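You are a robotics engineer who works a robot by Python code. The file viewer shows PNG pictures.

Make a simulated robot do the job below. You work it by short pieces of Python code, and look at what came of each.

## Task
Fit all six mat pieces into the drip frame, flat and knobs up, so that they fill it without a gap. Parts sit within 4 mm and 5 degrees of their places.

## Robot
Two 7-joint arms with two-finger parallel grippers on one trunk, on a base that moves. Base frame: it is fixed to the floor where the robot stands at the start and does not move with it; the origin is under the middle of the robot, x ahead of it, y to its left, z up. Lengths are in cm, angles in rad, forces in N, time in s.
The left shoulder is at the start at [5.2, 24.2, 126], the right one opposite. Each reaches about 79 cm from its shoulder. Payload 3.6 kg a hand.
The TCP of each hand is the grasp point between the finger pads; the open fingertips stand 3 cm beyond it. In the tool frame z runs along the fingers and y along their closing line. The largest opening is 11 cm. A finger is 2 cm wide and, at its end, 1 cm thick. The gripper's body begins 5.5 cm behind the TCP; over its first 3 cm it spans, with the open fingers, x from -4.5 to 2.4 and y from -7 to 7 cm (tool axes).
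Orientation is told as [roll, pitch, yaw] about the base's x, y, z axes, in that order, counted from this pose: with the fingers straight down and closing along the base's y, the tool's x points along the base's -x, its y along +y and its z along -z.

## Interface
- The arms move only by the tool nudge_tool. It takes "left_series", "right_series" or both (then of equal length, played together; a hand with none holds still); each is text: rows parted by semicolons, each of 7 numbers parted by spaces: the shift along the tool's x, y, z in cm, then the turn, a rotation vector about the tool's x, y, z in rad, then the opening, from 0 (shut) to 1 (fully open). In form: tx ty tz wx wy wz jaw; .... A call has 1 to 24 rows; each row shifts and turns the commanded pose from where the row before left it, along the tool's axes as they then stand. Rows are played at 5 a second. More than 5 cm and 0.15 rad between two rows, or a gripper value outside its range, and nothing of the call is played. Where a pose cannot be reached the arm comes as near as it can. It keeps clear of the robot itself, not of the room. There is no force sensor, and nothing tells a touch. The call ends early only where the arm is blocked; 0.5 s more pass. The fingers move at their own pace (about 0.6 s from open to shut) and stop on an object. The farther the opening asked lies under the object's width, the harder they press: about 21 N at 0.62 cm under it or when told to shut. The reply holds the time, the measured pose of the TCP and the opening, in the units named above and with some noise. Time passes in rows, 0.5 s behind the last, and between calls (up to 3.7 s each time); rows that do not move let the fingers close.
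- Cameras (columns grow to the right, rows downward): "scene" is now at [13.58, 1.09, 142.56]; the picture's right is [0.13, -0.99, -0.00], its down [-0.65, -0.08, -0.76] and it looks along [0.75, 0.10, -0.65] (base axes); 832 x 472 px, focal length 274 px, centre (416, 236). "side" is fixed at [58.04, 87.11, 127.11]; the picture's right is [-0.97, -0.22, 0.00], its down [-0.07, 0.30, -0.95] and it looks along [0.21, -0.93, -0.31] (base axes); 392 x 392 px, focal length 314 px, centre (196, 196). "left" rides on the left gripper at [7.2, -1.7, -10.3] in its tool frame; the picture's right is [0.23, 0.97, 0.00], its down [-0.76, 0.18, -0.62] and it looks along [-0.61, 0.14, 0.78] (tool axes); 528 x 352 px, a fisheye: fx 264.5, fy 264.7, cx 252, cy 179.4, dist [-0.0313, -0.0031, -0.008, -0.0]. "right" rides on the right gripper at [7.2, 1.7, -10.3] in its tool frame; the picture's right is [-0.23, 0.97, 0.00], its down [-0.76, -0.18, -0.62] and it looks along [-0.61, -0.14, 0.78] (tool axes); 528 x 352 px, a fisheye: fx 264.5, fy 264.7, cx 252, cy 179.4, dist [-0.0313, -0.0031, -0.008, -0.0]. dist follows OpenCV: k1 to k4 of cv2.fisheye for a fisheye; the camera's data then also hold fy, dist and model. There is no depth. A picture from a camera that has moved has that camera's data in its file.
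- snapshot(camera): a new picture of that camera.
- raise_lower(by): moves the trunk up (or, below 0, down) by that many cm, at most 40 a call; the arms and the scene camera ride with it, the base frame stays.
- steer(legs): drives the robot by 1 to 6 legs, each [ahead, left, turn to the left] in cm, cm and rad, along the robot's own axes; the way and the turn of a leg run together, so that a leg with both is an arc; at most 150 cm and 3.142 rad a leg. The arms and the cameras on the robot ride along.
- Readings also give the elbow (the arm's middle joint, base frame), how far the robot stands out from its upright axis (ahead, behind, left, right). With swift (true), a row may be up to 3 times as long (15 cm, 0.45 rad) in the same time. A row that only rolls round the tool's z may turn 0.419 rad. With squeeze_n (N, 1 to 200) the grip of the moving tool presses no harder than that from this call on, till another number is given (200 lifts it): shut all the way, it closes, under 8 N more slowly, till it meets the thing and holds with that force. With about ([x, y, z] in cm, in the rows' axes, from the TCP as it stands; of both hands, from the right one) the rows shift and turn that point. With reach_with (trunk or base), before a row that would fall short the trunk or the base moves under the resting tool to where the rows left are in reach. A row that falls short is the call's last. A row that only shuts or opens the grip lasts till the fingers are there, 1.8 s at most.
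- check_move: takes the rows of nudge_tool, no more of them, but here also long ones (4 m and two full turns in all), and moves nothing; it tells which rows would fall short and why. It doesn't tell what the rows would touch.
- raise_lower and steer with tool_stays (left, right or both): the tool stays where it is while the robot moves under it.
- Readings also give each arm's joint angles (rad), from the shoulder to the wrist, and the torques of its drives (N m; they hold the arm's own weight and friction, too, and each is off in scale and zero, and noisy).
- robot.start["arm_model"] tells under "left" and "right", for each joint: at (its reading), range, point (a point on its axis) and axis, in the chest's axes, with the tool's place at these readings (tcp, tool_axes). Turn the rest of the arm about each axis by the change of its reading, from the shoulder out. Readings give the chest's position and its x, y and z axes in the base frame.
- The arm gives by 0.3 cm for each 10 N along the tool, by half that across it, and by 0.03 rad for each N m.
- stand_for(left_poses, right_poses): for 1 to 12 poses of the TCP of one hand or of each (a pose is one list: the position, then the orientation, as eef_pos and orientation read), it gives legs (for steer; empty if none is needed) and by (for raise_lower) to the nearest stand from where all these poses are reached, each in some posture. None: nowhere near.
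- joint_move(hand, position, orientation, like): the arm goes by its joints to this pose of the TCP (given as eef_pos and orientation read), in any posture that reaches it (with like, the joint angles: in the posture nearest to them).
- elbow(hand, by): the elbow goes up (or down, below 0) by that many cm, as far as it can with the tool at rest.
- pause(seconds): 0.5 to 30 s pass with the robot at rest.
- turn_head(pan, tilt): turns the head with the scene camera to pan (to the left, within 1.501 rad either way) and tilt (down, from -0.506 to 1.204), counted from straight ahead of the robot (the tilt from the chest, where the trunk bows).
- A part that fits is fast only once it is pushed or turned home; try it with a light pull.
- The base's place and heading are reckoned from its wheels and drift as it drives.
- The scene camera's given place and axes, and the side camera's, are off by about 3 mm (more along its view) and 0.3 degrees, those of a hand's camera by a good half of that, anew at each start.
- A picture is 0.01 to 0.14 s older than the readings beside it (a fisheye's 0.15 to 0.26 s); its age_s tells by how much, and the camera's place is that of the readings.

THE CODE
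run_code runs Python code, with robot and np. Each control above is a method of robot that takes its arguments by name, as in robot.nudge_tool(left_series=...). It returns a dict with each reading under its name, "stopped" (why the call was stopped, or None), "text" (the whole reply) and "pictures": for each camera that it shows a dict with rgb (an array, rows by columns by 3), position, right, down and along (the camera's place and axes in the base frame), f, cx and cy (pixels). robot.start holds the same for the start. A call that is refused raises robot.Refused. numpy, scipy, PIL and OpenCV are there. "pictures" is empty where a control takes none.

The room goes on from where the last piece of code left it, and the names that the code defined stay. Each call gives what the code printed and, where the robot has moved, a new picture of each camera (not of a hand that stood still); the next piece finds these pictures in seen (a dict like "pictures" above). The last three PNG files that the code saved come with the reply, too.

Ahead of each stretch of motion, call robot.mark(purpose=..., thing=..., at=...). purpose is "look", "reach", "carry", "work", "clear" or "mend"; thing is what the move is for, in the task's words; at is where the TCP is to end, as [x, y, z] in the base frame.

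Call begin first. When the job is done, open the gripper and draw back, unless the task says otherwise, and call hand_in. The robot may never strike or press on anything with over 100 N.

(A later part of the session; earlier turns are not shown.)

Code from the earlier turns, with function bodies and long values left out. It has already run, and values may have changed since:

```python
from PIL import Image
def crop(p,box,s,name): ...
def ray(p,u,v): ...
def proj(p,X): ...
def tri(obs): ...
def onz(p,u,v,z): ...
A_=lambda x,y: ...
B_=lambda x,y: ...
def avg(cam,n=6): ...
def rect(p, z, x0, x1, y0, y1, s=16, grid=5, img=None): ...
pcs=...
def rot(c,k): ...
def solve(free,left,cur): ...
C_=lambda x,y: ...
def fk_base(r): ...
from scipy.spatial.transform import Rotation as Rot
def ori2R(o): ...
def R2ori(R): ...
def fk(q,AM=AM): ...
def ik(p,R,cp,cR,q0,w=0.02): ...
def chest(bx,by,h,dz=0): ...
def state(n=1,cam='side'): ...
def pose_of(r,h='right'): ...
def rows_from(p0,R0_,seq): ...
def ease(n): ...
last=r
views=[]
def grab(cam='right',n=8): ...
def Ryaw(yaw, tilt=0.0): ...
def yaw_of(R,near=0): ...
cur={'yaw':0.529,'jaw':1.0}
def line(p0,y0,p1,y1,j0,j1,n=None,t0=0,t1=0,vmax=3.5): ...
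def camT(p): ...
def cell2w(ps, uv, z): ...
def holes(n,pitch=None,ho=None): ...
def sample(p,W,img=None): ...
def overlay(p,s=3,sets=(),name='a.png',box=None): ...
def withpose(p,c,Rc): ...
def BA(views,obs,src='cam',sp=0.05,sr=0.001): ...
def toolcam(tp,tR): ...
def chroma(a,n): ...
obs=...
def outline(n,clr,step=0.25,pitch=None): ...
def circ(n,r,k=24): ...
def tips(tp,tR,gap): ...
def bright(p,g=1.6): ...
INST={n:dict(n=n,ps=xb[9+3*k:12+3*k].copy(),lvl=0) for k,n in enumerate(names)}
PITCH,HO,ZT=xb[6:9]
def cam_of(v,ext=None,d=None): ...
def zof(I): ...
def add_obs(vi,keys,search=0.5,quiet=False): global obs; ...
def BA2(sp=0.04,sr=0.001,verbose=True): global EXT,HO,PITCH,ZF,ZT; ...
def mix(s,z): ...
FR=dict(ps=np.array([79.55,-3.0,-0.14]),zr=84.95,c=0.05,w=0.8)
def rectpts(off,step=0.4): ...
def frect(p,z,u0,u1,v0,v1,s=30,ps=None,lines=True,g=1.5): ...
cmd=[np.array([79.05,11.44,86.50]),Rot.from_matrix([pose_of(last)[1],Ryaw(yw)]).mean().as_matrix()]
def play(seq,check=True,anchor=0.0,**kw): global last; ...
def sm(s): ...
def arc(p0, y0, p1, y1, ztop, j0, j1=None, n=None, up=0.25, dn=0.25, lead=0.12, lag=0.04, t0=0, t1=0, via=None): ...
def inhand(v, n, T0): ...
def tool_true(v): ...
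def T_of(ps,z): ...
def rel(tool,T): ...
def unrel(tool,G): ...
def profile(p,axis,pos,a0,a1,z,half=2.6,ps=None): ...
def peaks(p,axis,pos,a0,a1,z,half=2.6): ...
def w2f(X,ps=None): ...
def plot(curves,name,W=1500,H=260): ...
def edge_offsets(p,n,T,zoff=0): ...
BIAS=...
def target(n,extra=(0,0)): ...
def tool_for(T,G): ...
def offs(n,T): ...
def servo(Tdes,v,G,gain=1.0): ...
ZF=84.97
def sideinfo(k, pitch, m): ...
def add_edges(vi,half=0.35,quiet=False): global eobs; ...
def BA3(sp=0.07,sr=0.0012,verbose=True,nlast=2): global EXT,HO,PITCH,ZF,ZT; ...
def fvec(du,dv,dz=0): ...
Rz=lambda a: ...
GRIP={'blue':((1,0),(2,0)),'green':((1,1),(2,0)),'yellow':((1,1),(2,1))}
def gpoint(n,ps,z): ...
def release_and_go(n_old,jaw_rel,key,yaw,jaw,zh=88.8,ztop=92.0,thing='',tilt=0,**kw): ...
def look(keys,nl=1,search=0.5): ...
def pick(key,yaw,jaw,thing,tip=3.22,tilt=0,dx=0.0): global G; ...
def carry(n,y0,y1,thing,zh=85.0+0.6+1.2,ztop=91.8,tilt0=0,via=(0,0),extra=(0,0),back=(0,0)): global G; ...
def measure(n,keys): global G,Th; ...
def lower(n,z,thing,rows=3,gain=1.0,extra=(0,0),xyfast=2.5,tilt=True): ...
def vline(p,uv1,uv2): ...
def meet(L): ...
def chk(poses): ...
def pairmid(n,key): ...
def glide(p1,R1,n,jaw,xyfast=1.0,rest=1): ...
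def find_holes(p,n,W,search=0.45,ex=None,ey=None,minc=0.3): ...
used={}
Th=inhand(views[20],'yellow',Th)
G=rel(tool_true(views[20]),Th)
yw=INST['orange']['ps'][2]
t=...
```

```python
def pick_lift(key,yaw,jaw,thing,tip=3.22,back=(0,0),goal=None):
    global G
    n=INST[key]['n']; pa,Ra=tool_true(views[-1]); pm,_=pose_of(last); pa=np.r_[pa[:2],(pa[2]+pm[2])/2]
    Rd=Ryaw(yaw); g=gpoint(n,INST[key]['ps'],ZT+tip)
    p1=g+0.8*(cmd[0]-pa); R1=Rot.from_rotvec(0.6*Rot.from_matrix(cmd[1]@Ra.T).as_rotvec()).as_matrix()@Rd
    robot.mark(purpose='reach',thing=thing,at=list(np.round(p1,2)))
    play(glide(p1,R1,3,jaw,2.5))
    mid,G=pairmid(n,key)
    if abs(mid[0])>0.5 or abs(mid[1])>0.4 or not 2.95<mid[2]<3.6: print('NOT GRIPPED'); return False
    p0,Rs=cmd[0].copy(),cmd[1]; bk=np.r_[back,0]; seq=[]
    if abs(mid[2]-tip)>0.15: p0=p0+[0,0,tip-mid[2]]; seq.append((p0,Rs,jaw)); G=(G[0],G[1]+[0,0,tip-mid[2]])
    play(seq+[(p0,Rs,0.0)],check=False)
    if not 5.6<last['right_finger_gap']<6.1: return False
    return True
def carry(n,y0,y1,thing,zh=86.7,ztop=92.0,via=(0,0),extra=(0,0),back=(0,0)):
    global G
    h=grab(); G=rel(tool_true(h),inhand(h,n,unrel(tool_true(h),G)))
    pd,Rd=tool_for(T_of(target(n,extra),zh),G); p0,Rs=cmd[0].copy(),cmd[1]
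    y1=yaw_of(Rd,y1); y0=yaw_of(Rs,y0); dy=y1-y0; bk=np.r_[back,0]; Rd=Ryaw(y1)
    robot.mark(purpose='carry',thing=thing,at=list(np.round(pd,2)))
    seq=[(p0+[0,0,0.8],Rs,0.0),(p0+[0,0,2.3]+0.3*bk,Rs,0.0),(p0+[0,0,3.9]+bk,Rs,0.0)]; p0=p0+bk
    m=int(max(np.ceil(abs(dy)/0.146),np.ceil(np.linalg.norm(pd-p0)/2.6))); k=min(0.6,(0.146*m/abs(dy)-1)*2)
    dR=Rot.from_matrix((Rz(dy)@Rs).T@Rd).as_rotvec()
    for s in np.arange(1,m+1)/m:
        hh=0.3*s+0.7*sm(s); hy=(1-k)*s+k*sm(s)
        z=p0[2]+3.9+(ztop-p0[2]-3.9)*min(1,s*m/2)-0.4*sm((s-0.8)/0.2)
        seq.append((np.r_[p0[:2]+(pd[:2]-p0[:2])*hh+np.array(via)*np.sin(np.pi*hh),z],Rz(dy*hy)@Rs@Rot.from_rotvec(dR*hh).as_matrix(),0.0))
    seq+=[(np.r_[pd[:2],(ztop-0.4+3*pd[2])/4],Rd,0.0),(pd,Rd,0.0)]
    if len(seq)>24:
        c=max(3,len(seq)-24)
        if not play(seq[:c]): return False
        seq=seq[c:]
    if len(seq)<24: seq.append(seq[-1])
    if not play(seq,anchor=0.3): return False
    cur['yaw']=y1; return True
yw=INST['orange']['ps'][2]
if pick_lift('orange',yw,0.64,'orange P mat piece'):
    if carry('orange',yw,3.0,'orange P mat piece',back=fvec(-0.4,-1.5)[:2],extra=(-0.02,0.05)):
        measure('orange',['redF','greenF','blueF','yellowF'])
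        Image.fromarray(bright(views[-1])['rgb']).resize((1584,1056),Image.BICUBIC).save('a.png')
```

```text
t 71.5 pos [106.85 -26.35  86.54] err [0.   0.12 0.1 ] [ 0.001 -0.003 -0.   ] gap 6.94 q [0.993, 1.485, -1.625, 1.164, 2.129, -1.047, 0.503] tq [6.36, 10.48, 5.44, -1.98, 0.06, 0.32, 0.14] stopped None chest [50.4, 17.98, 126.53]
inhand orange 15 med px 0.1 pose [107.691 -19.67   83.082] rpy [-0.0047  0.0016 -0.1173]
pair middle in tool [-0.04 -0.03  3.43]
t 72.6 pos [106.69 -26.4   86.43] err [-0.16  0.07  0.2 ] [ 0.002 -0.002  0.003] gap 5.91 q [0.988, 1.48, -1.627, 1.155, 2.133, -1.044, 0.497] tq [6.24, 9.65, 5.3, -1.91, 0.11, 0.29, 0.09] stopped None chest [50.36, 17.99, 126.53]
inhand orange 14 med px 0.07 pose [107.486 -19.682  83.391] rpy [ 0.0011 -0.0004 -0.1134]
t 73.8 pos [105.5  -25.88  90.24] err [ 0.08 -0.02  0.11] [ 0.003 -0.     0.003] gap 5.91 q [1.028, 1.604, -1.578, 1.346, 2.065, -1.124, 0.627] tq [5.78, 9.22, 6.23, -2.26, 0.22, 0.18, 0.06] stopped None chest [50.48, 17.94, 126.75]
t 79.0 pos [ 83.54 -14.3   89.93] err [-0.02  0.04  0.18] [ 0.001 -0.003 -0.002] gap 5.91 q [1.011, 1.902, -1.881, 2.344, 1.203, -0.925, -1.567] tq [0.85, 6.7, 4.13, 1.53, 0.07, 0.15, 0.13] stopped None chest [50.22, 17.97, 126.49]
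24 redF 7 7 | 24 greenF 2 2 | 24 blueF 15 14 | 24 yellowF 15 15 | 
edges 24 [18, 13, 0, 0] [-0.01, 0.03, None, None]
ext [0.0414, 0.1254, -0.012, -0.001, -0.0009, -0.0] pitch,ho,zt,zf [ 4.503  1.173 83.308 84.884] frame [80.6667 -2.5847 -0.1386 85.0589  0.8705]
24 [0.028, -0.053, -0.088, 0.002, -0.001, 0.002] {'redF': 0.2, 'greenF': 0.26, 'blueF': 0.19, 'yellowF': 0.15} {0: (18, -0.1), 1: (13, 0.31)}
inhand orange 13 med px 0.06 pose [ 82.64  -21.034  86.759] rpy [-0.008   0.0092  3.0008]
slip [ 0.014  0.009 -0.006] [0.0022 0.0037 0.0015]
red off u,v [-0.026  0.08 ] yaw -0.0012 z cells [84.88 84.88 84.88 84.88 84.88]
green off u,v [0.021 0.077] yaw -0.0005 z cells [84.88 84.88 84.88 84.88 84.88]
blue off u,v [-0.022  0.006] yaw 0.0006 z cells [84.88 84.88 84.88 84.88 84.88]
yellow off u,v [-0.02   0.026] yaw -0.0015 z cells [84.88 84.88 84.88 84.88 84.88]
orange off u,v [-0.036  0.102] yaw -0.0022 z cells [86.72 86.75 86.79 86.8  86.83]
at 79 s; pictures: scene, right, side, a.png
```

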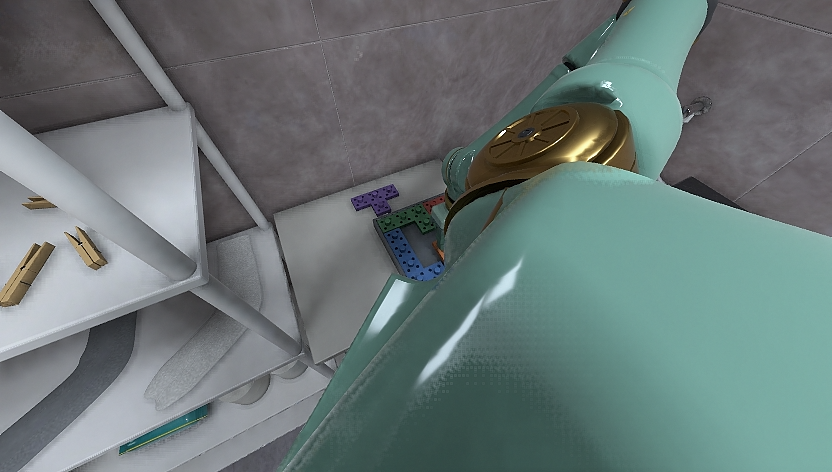

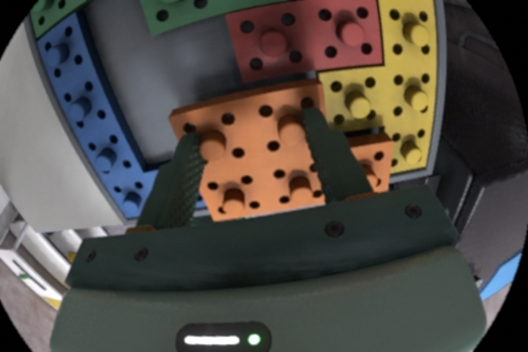

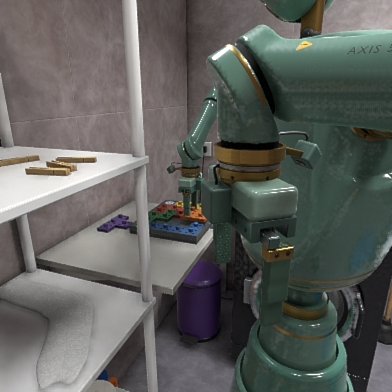

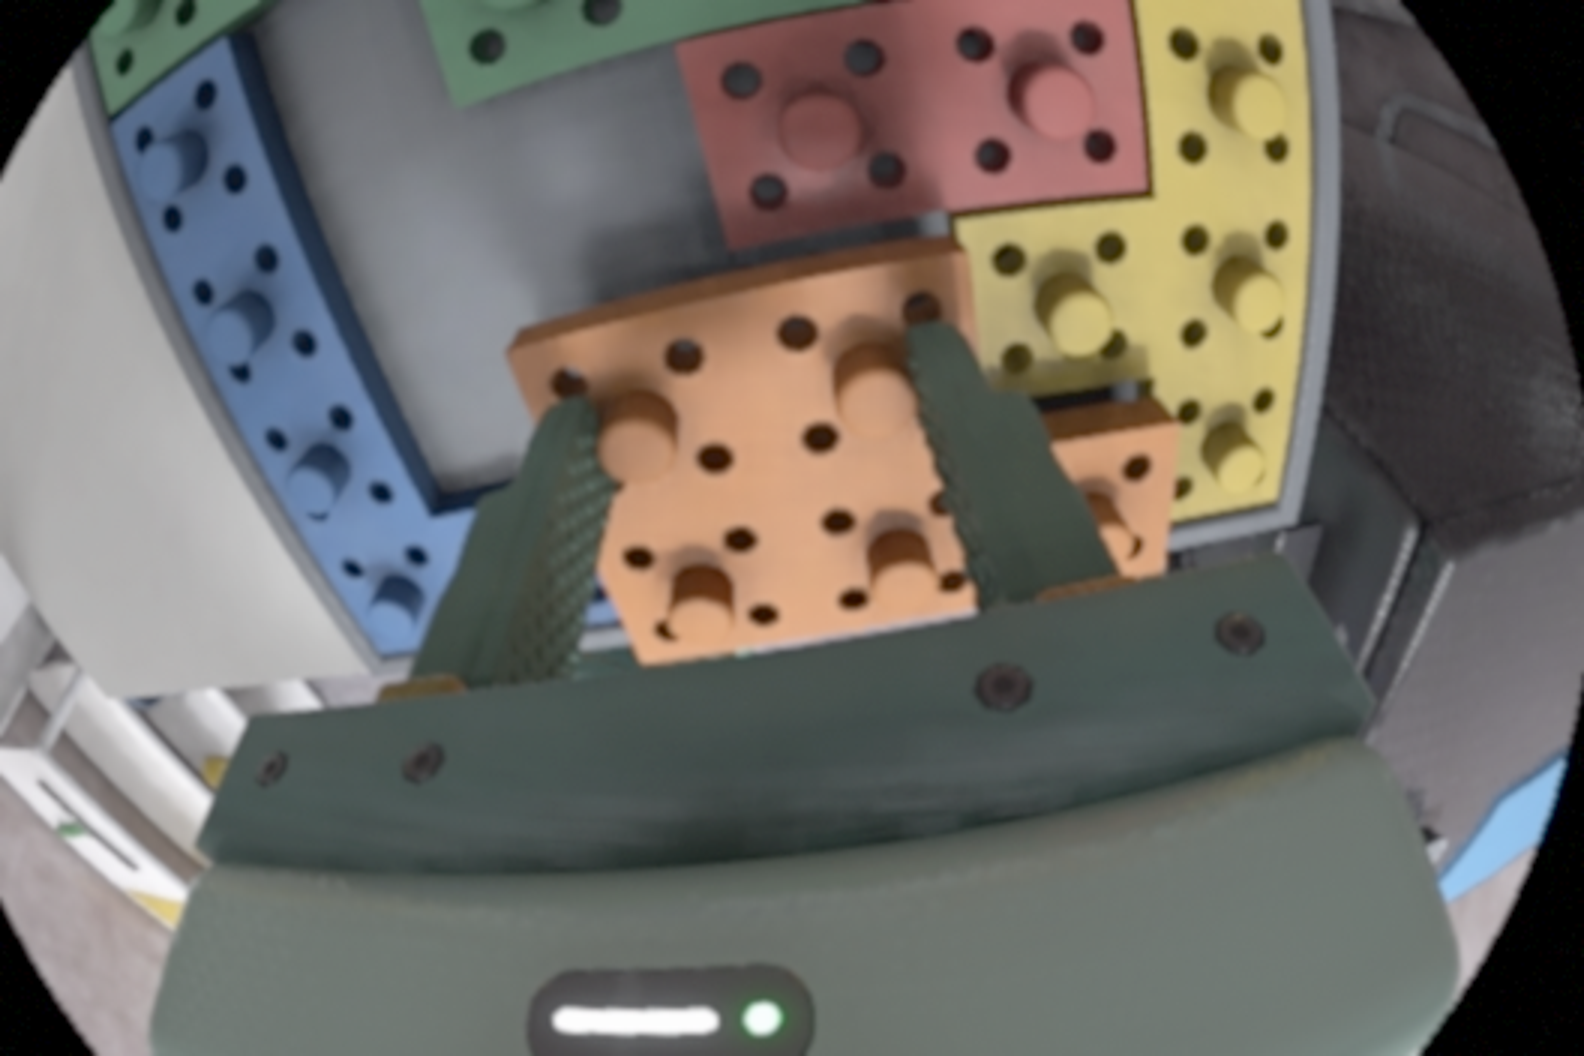

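```python
def zmean(n): return np.mean((np.c_[np.array(pcs[n])[:,1],-np.array(pcs[n])[:,0],np.zeros(len(pcs[n]))]*PITCH@Th[0].T+Th[1])[:,2])
ks=['redF','greenF','blueF','yellowF']
lower('orange',85.8,'orange P mat piece',extra=(0.0,0.04),gain=1.0)
d,th=measure('orange',ks)
if zmean('orange')<85.95:
    lower('orange',84.88,'orange P mat piece',extra=(0.0,0.02),gain=1.0)
    d,th=measure('orange',ks)
Image.fromarray(frect(cam_of(views[-1]),FR['zr'],-4,27,-4,18,s=40)).save('a.png')
```

```text
step [-0.04 -0.   -1.01] [-0.0067  0.0102  0.0021]
t 79.8 pos [ 83.55 -14.3   88.8 ] err [0.03 0.03 0.01] [-0.    -0.007 -0.001] gap 5.91 q [1.004, 1.866, -1.901, 2.32, 1.169, -0.915, -1.539] tq [0.92, 6.95, 4.35, 1.32, 0.26, 0.21, 0.08] stopped None chest [50.23, 17.96, 126.49]
25 redF 8 8 | 25 greenF 3 3 | 25 blueF 13 13 | 25 yellowF 15 15 | 
edges 25 [16, 13, 0, 0] [-0.01, 0.02, None, None]
ext [0.0474, 0.1257, -0.0164, -0.0011, -0.0011, -0.0001] pitch,ho,zt,zf [ 4.503  1.173 83.304 84.877] frame [80.6638 -2.5914 -0.1384 85.0512  0.8745]
25 [-0.036, -0.023, 0.166, 0.001, -0.001, -0.001] {'redF': 0.15, 'greenF': 0.27, 'blueF': 0.13, 'yellowF': 0.15} {0: (16, -0.1), 1: (13, 0.21)}
inhand orange 13 med px 0.08 pose [ 82.568 -21.016  85.947] rpy [7.000e-04 5.200e-03 3.001e+00]
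slip [-0.001  0.004 -0.003] [-0.0002  0.0006 -0.0001]
red off u,v [-0.036  0.086] yaw -0.0017 z cells [84.88 84.88 84.88 84.88 84.88]
green off u,v [0.016 0.079] yaw -0.0003 z cells [84.88 84.88 84.88 84.88 84.88]
blue off u,v [-0.03   0.009] yaw -0.0001 z cells [84.88 84.88 84.88 84.88 84.88]
yellow off u,v [-0.029  0.037] yaw -0.0011 z cells [84.88 84.88 84.88 84.88 84.88]
orange off u,v [-0.052  0.026] yaw -0.0022 z cells [85.92 85.92 85.92 85.94 85.94]
step [-0.   -0.05 -1.06] [0.0014 0.0051 0.0022]
t 80.7 pos [ 83.51 -14.38  87.97] err [-0.01 -0.    0.24] [ 0.002 -0.001 -0.003] gap 5.91 q [0.993, 1.838, -1.909, 2.288, 1.169, -0.892, -1.546] tq [0.1, 6.13, 2.61, 1.06, 0.18, 0.08, 0.18] stopped None chest [50.18, 18.0, 126.5]
26 redF 8 8 | 26 greenF 3 2 | 26 blueF 13 13 | 26 yellowF 15 15 | 
edges 26 [16, 11, 0, 0] [-0.01, 0.02, None, None]
ext [0.0457, 0.1269, -0.0191, -0.0011, -0.0014, 0.0] pitch,ho,zt,zf [ 4.503  1.173 83.305 84.879] frame [80.6594 -2.5954 -0.1386 85.0512  0.8779]
26 [0.061, 0.053, -0.028, 0.001, -0.001, -0.0] {'redF': 0.1, 'greenF': 0.22, 'blueF': 0.13, 'yellowF': 0.12} {0: (16, -0.07), 1: (11, 0.18)}
inhand orange 13 med px 0.08 pose [ 82.611 -21.019  84.903] rpy [-0.0035  0.0032  3.0012]
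slip [ 0.01  -0.002  0.002] [0.0023 0.0094 0.0007]
red off u,v [-0.042  0.088] yaw -0.0017 z cells [84.88 84.88 84.88 84.88 84.88]
green off u,v [0.013 0.082] yaw -0.0002 z cells [84.88 84.88 84.88 84.88 84.88]
blue off u,v [-0.037  0.01 ] yaw -0.0004 z cells [84.88 84.88 84.88 84.88 84.88]
yellow off u,v [-0.033  0.038] yaw -0.0013 z cells [84.88 84.88 84.88 84.88 84.88]
orange off u,v [-0.06   0.074] yaw -0.0018 z cells [84.89 84.9  84.92 84.92 84.93]
at 81 s; pictures: scene, right, side, a.png
```

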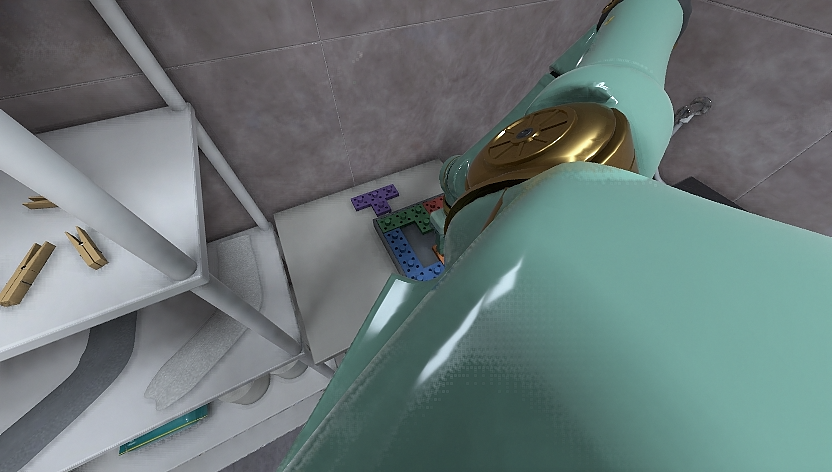

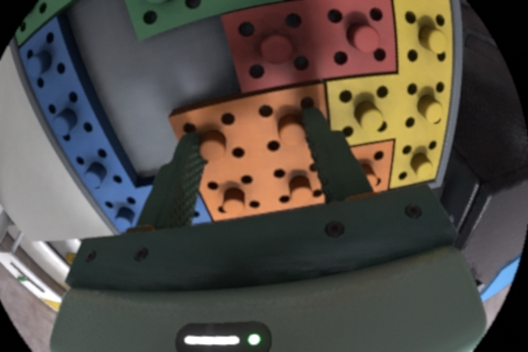

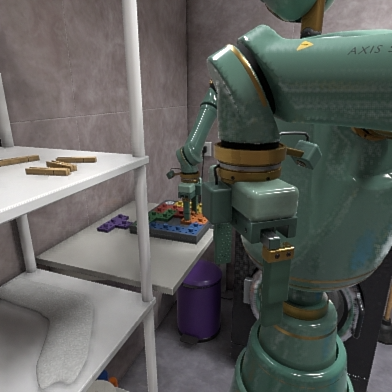

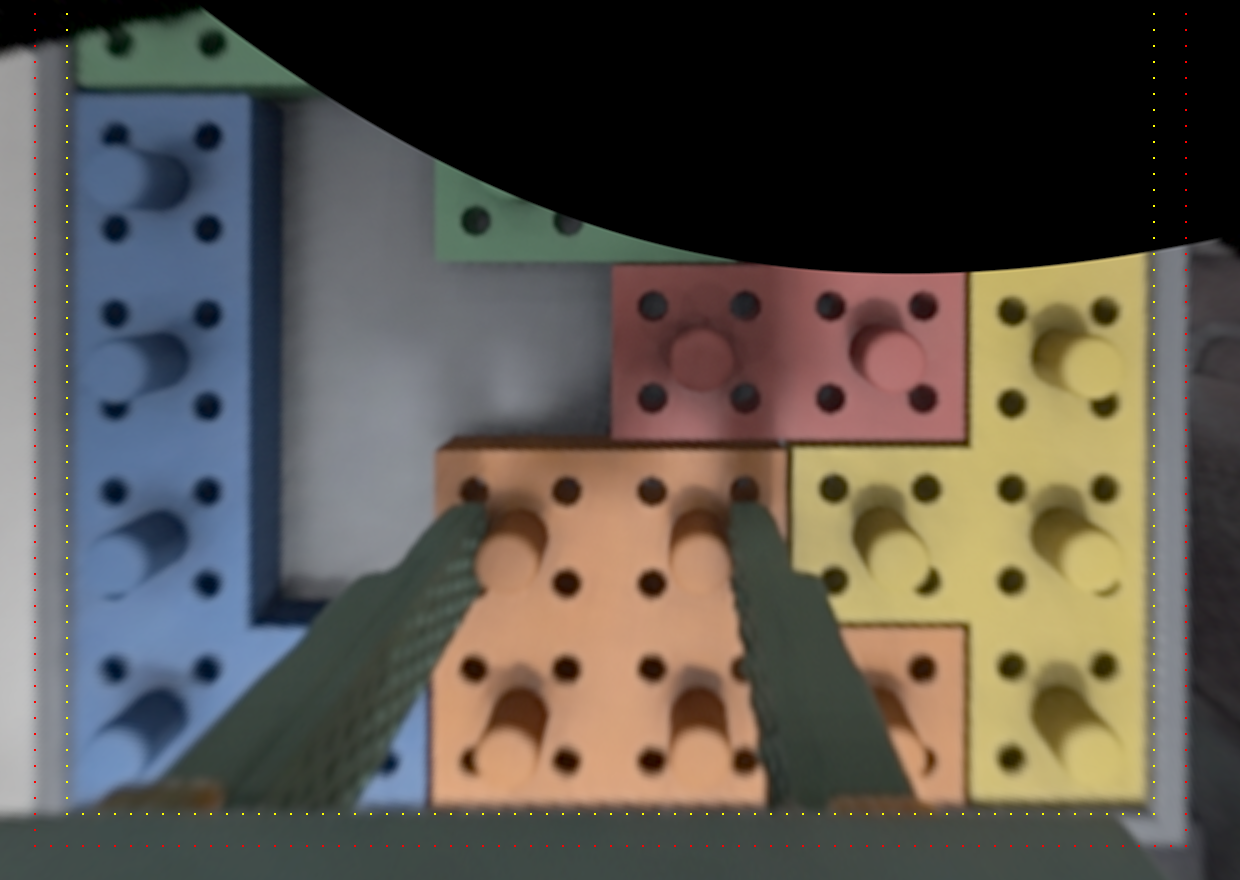

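```python
INST['orangeF']=dict(n='orange',ps=np.r_[Th[1][:2],Rot.from_matrix(Th[0]).as_euler('xyz')[2]],lvl=1)
yw=INST['purple']['ps'][2]+np.pi/2
t=chk([(gpoint('purple',INST['purple']['ps'],91),yw),(gpoint('purple',INST['purple']['ps'],86.5),yw),(gpoint('purple',target('purple'),91.8),3.0),(gpoint('purple',target('purple'),88),3.0)]); print(t)
if 'every' in t:
    release_and_go('orange P mat piece',0.61,'purple',yw,0.64,zh=88.6,thing='purple T mat piece')
    h=look(['purple','greenF','redF','blueF'])
    pa,Ra=tool_true(h); print(pa-gpoint('purple',INST['purple']['ps'],88.6))
    overlay(bright(cam_of(h)),3,[(cell2w(INST['purple']['ps'],circ('purple',0.72),ZT+1.0),(255,255,255))],'a.png')
```

```text
every row is in reach
t 81.8 pos [ 83.59 -14.33  89.28] err [ 0.07  0.05 -0.05] [ 0.002 -0.001 -0.003] gap 6.69 q [1.037, 1.881, -1.911, 2.32, 1.22, -0.934, -1.58] tq [0.73, 6.28, 4.27, 1.03, 0.19, 0.18, 0.15] stopped None chest [50.36, 17.95, 126.65]
14
t 85.0 pos [108.43  -7.59  88.65] err [-0.03  0.1   0.05] [-0.005 -0.002 -0.   ] gap 6.9 q [1.178, 1.304, -1.587, 1.478, 1.833, -1.279, -0.346] tq [9.53, 6.34, 6.74, -0.3, 0.02, 0.31, 0.06] stopped None chest [50.45, 18.06, 126.71]
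27 purple 16 16 | 27 greenF 9 9 | 27 redF 0 0 | 27 blueF 9 8 | 
edges 27 [15, 0, 0, 9] [-0.02, None, None, -0.01]
ext [0.042, 0.13, -0.0264, -0.0012, -0.0014, 0.0002] pitch,ho,zt,zf [ 4.504  1.173 83.3   84.885] frame [80.653  -2.5899 -0.1385 85.0661  0.8665]
27 [0.049, -0.025, 0.135, 0.001, 0.0, -0.001] {'purple': 0.19, 'greenF': 0.16, 'blueF': 0.12} {0: (15, -0.19), 3: (9, -0.17)}
[0.01906652 0.08690832 0.19032657]
at 85 s; pictures: scene, right, side, a.png
```

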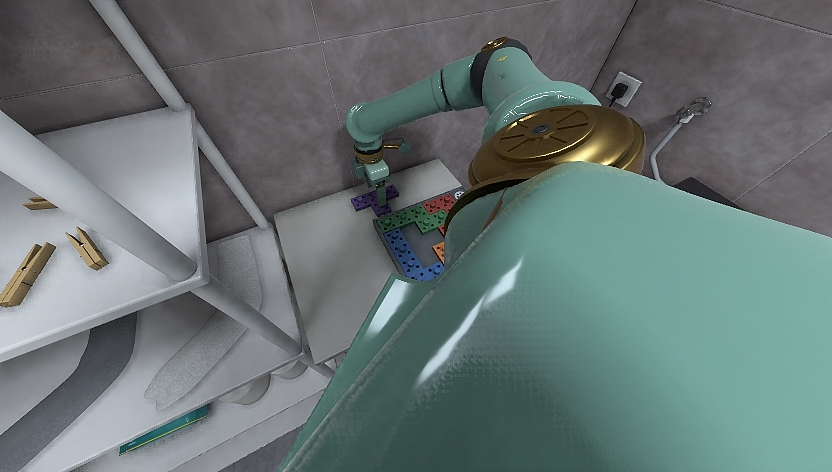

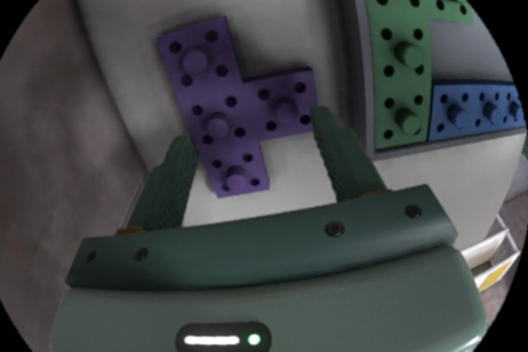

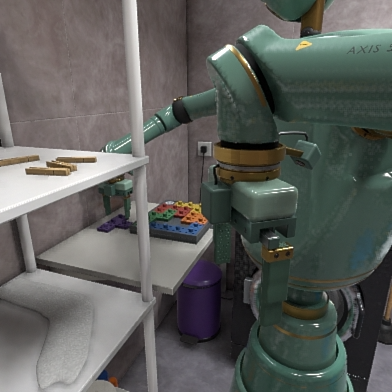

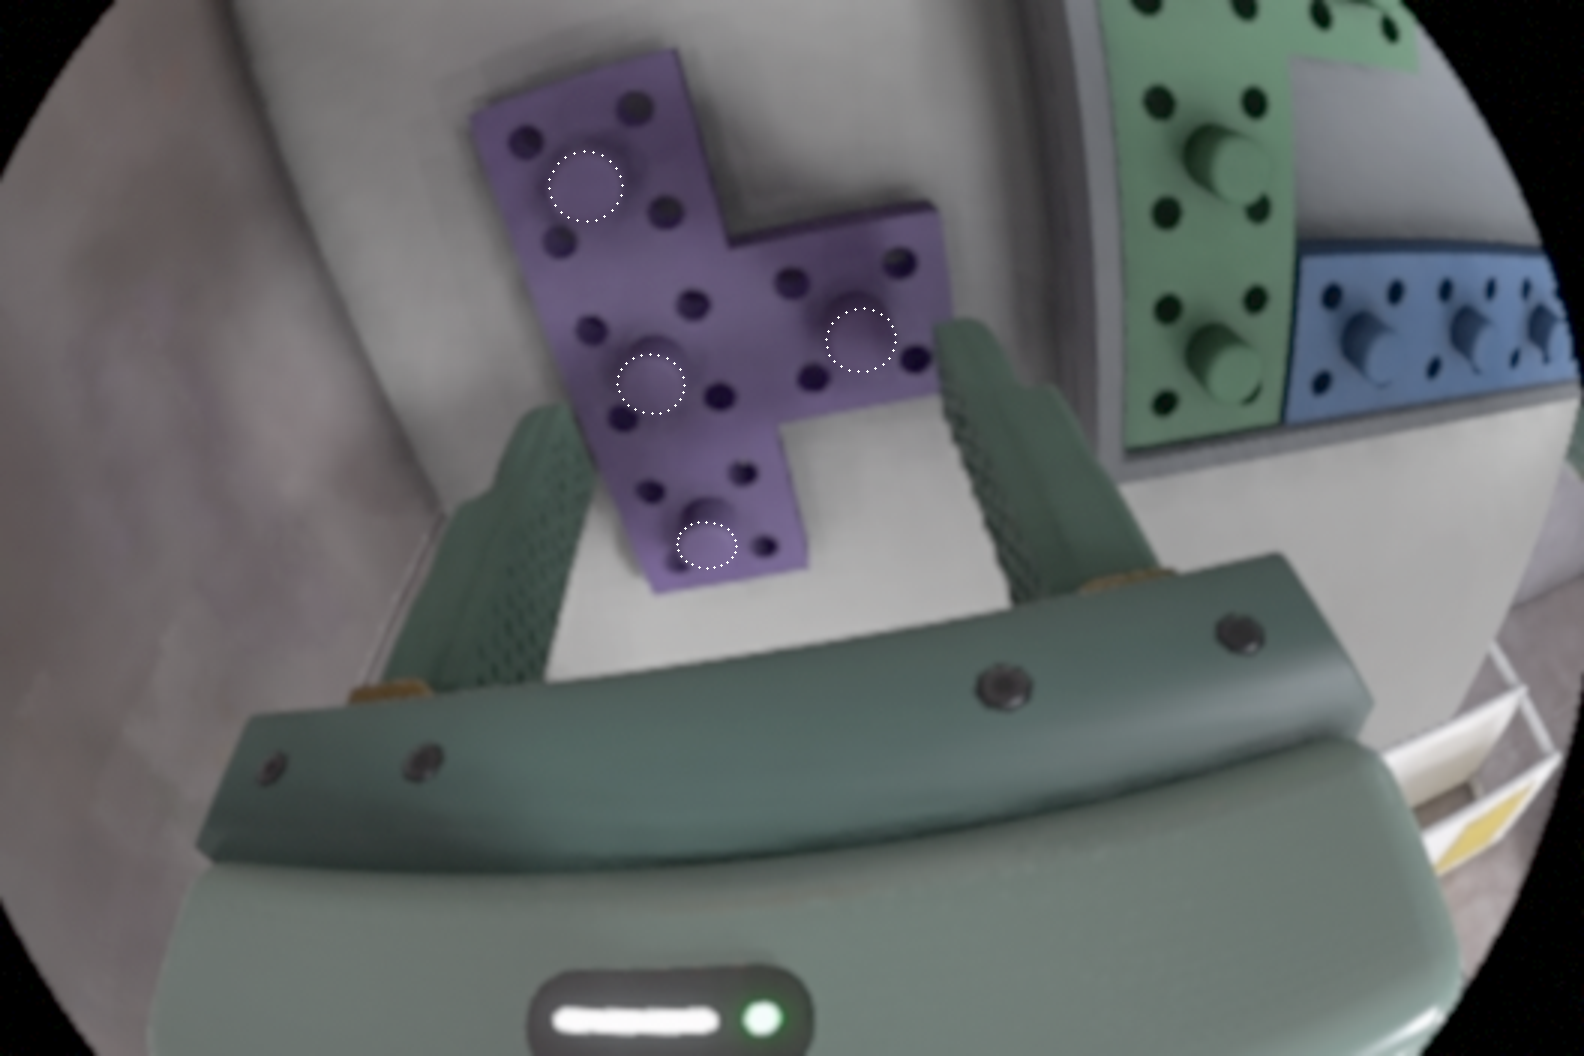

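```python
BIAS['purple']=(-0.08,0.06)
yw=INST['purple']['ps'][2]+np.pi/2
ks=['redF','greenF','blueF','yellowF','orangeF']
if pick_lift('purple',yw,0.64,'purple T mat piece',tip=3.25):
    if carry('purple',yw,3.0,'purple T mat piece'):
        measure('purple',ks)
        Image.fromarray(bright(views[-1])['rgb']).resize((1584,1056),Image.BICUBIC).save('a.png')
```

```text
t 85.9 pos [108.39  -7.89  86.56] err [-0.05 -0.15  0.09] [ 0.    -0.     0.001] gap 6.9 q [1.134, 1.269, -1.59, 1.422, 1.822, -1.216, -0.393] tq [9.95, 6.97, 6.48, -0.25, 0.02, 0.28, 0.13] stopped None chest [50.45, 18.06, 126.71]
inhand purple 12 med px 0.08 pose [106.746  -3.073  82.871] rpy [-0.0032 -0.0119 -0.1408]
pair middle in tool [-0.03  0.05  3.65]
NOT GRIPPED
at 86 s; pictures: scene, right, side
```

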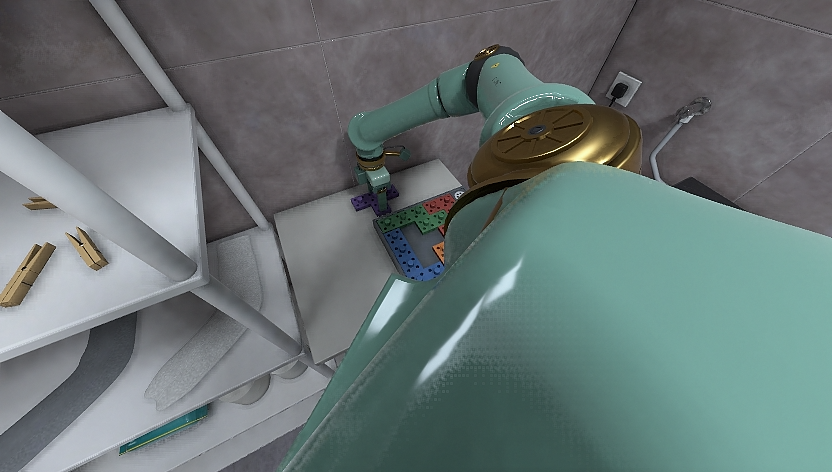

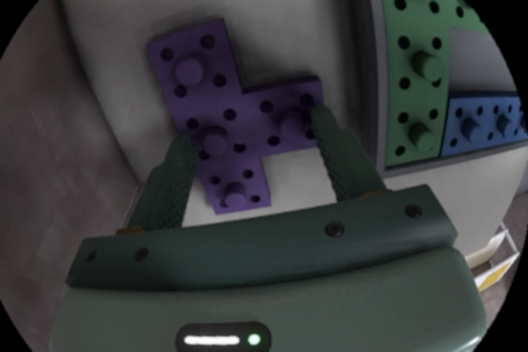

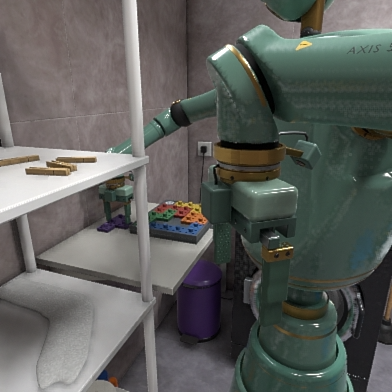

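```python
p1=cmd[0]+[0,0,-0.15]
play([(p1,cmd[1],0.64),(p1,cmd[1],0.0)],check=False)
mid,G=pairmid('purple','purple')
if 5.6<last['right_finger_gap']<6.1 and mid[2]<3.5:
    if carry('purple',yw,3.0,'purple T mat piece'):
        measure('purple',ks)
        Image.fromarray(bright(views[-1])['rgb']).resize((1584,1056),Image.BICUBIC).save('a.png')
```

```text
t 87.0 pos [108.51  -7.74  86.41] err [ 0.07 -0.    0.09] [0.001 0.001 0.   ] gap 5.91 q [1.131, 1.265, -1.59, 1.414, 1.824, -1.215, -0.398] tq [10.66, 6.12, 6.6, -0.61, 0.09, 0.23, 0.09] stopped None chest [50.45, 18.06, 126.71]
inhand purple 11 med px 0.07 pose [106.92   -2.826  83.372] rpy [ 0.0044 -0.0034 -0.1386]
pair middle in tool [-0.14 -0.    3.05]
inhand purple 11 med px 0.07 pose [106.92   -2.826  83.371] rpy [ 0.0044 -0.0034 -0.1385]
t 90.5 pos [ 88.85 -10.45  89.65] err [ 0.01  0.01 -0.1 ] [-0.002 -0.003 -0.003] gap 5.91 q [1.033, 1.738, -1.731, 2.248, 1.384, -1.077, -1.518] tq [3.41, 7.44, 5.22, 1.29, 0.07, 0.31, 0.13] stopped None chest [50.45, 18.01, 126.38]
28 redF 12 12 | 28 greenF 9 9 | 28 blueF 8 7 | 28 yellowF 15 15 | 28 orangeF 8 6 | 
edges 28 [14, 11, 0, 0] [-0.01, 0.05, None, None]
ext [0.0387, 0.1311, -0.0323, -0.0013, -0.0015, 0.0003] pitch,ho,zt,zf [ 4.504  1.173 83.297 84.879] frame [80.6514 -2.5928 -0.1387 85.0623  0.8673]
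28 [0.042, 0.067, 0.235, 0.002, -0.0, 0.001] {'redF': 0.16, 'greenF': 0.15, 'blueF': 0.22, 'yellowF': 0.15, 'orangeF': 0.12} {0: (14, -0.08), 1: (11, 0.34)}
inhand purple 13 med px 0.05 pose [ 83.992 -11.934  86.827] rpy [-0.0038 -0.003   1.4291]
slip [ 0.001 -0.011 -0.004] [-0.0023  0.0033  0.001 ]
red off u,v [-0.05   0.087] yaw -0.002 z cells [84.88 84.88 84.88 84.88 84.88]
green off u,v [0.007 0.084] yaw -0.0001 z cells [84.88 84.88 84.88 84.88 84.88]
blue off u,v [-0.041  0.011] yaw -0.0008 z cells [84.88 84.88 84.88 84.88 84.88]
yellow off u,v [-0.042  0.036] yaw -0.0014 z cells [84.88 84.88 84.88 84.88 84.88]
orange off u,v [0.114 0.048] yaw -0.0026 z cells [84.88 84.88 84.88 84.88 84.88]
purple off u,v [-0.125  0.046] yaw -0.0029 z cells [86.84 86.86 86.87 86.84]
at 91 s; pictures: scene, right, side, a.png
```

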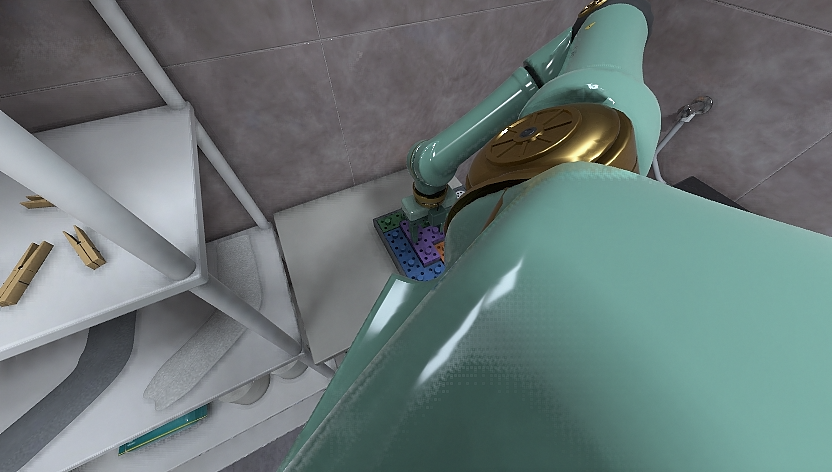

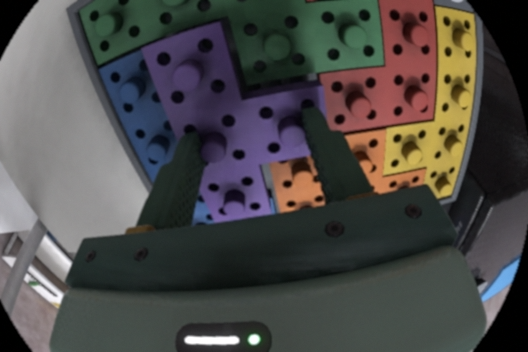

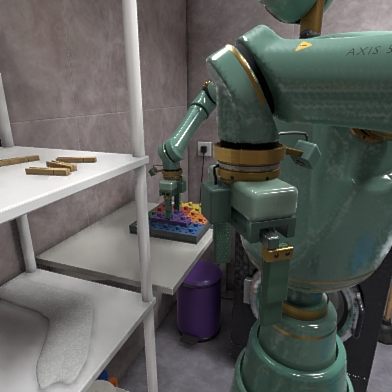

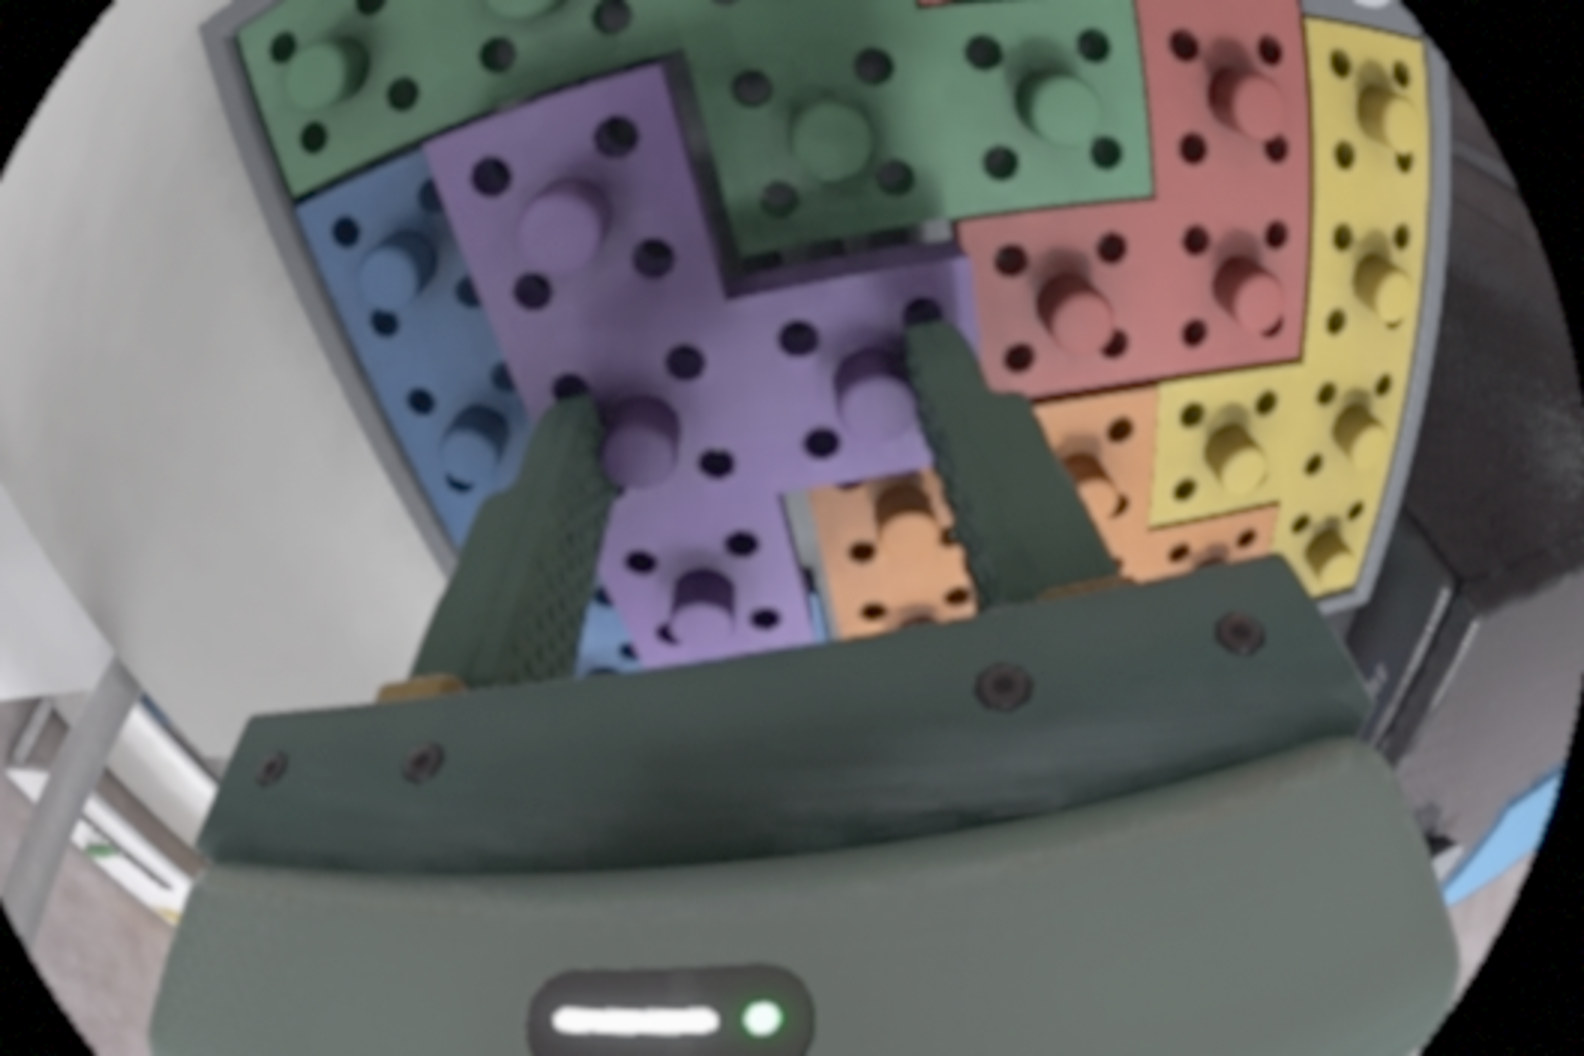

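```python
lower('purple',85.85,'purple T mat piece',gain=1.0)
d,th=measure('purple',ks)
if zmean('purple')<85.98:
    lower('purple',84.92,'purple T mat piece',gain=1.0,extra=(0.02,-0.01))
    d,th=measure('purple',ks)
Image.fromarray(frect(cam_of(views[-1]),FR['zr'],-4,27,-4,23,s=40)).save('a.png')
```

```text
step [-0.05 -0.11 -1.  ] [-0.0024  0.0042  0.0029]
t 91.4 pos [ 88.77 -10.6   88.71] err [-0.03 -0.03 -0.01] [ 0.    -0.004  0.003] gap 5.91 q [1.019, 1.721, -1.749, 2.227, 1.354, -1.045, -1.524] tq [3.39, 7.16, 5.15, 1.26, 0.06, 0.31, 0.11] stopped None chest [50.46, 18.01, 126.38]
29 redF 12 12 | 29 greenF 13 13 | 29 blueF 10 7 | 29 yellowF 15 15 | 29 orangeF 8 4 | 
edges 29 [14, 9, 0, 0] [-0.01, 0.05, None, None]
ext [0.0384, 0.1314, -0.0366, -0.0013, -0.0017, 0.0003] pitch,ho,zt,zf [ 4.504  1.174 83.296 84.875] frame [80.6491 -2.595  -0.1389 85.0603  0.8687]
29 [0.051, 0.021, 0.153, 0.002, -0.001, -0.001] {'redF': 0.14, 'greenF': 0.1, 'blueF': 0.13, 'yellowF': 0.12, 'orangeF': 0.15} {0: (14, -0.06), 1: (9, 0.34)}
inhand purple 13 med px 0.06 pose [ 83.944 -12.15   85.811] rpy [-0.002  -0.0018  1.4352]
slip [ 0.001 -0.004 -0.008] [-0.0002 -0.0008  0.0005]
red off u,v [-0.055  0.089] yaw -0.002 z cells [84.87 84.87 84.87 84.87 84.87]
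green off u,v [0.005 0.086] yaw 0.0002 z cells [84.87 84.87 84.87 84.87 84.87]
blue off u,v [-0.044  0.01 ] yaw -0.0008 z cells [84.87 84.87 84.87 84.87 84.87]
yellow off u,v [-0.046  0.038] yaw -0.0013 z cells [84.87 84.87 84.87 84.87 84.87]
orange off u,v [0.112 0.044] yaw -0.0025 z cells [84.87 84.87 84.87 84.87 84.87]
purple off u,v [0.064 0.011] yaw 0.0033 z cells [85.82 85.83 85.84 85.82]
step [-0.01  0.05 -0.9 ] [-0.0015  0.0022 -0.0032]
t 92.3 pos [ 88.85 -10.51  87.84] err [0.06 0.01 0.02] [ 0.002 -0.006  0.005] gap 5.91 q [1.009, 1.698, -1.759, 2.208, 1.33, -1.025, -1.513] tq [3.1, 6.37, 4.62, 0.68, 0.14, 0.17, 0.08] stopped None chest [50.41, 18.03, 126.39]
30 redF 11 11 | 30 greenF 13 13 | 30 blueF 8 8 | 30 yellowF 15 15 | 30 orangeF 5 5 | 
edges 30 [14, 7, 0, 0] [-0.0, 0.05, None, None]
ext [0.0414, 0.1337, -0.0376, -0.0013, -0.0019, 0.0003] pitch,ho,zt,zf [ 4.504  1.174 83.294 84.872] frame [80.6483 -2.5973 -0.1389 85.0595  0.8702]
30 [-0.037, -0.005, 0.049, 0.002, -0.002, -0.0] {'redF': 0.11, 'greenF': 0.1, 'blueF': 0.14, 'yellowF': 0.12, 'orangeF': 0.15} {0: (14, -0.06), 1: (7, 0.31)}
inhand purple 13 med px 0.09 pose [ 83.932 -12.09   84.844] rpy [ 9.0000e-04 -5.7000e-03  1.4341e+00]
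slip [-0.006  0.    -0.01 ] [ 0.004  -0.0032  0.0006]
red off u,v [-0.059  0.091] yaw -0.0019 z cells [84.87 84.87 84.87 84.87 84.87]
green off u,v [0.003 0.088] yaw 0.0003 z cells [84.87 84.87 84.87 84.87 84.87]
blue off u,v [-0.048  0.011] yaw -0.0008 z cells [84.87 84.87 84.87 84.87 84.87]
yellow off u,v [-0.048  0.04 ] yaw -0.0011 z cells [84.87 84.87 84.87 84.87 84.87]
orange off u,v [0.111 0.041] yaw -0.0024 z cells [84.87 84.87 84.87 84.87 84.87]
purple off u,v [ 0.008 -0.005] yaw 0.0022 z cells [84.87 84.87 84.86 84.84]
at 92 s; pictures: scene, right, side, a.png
```

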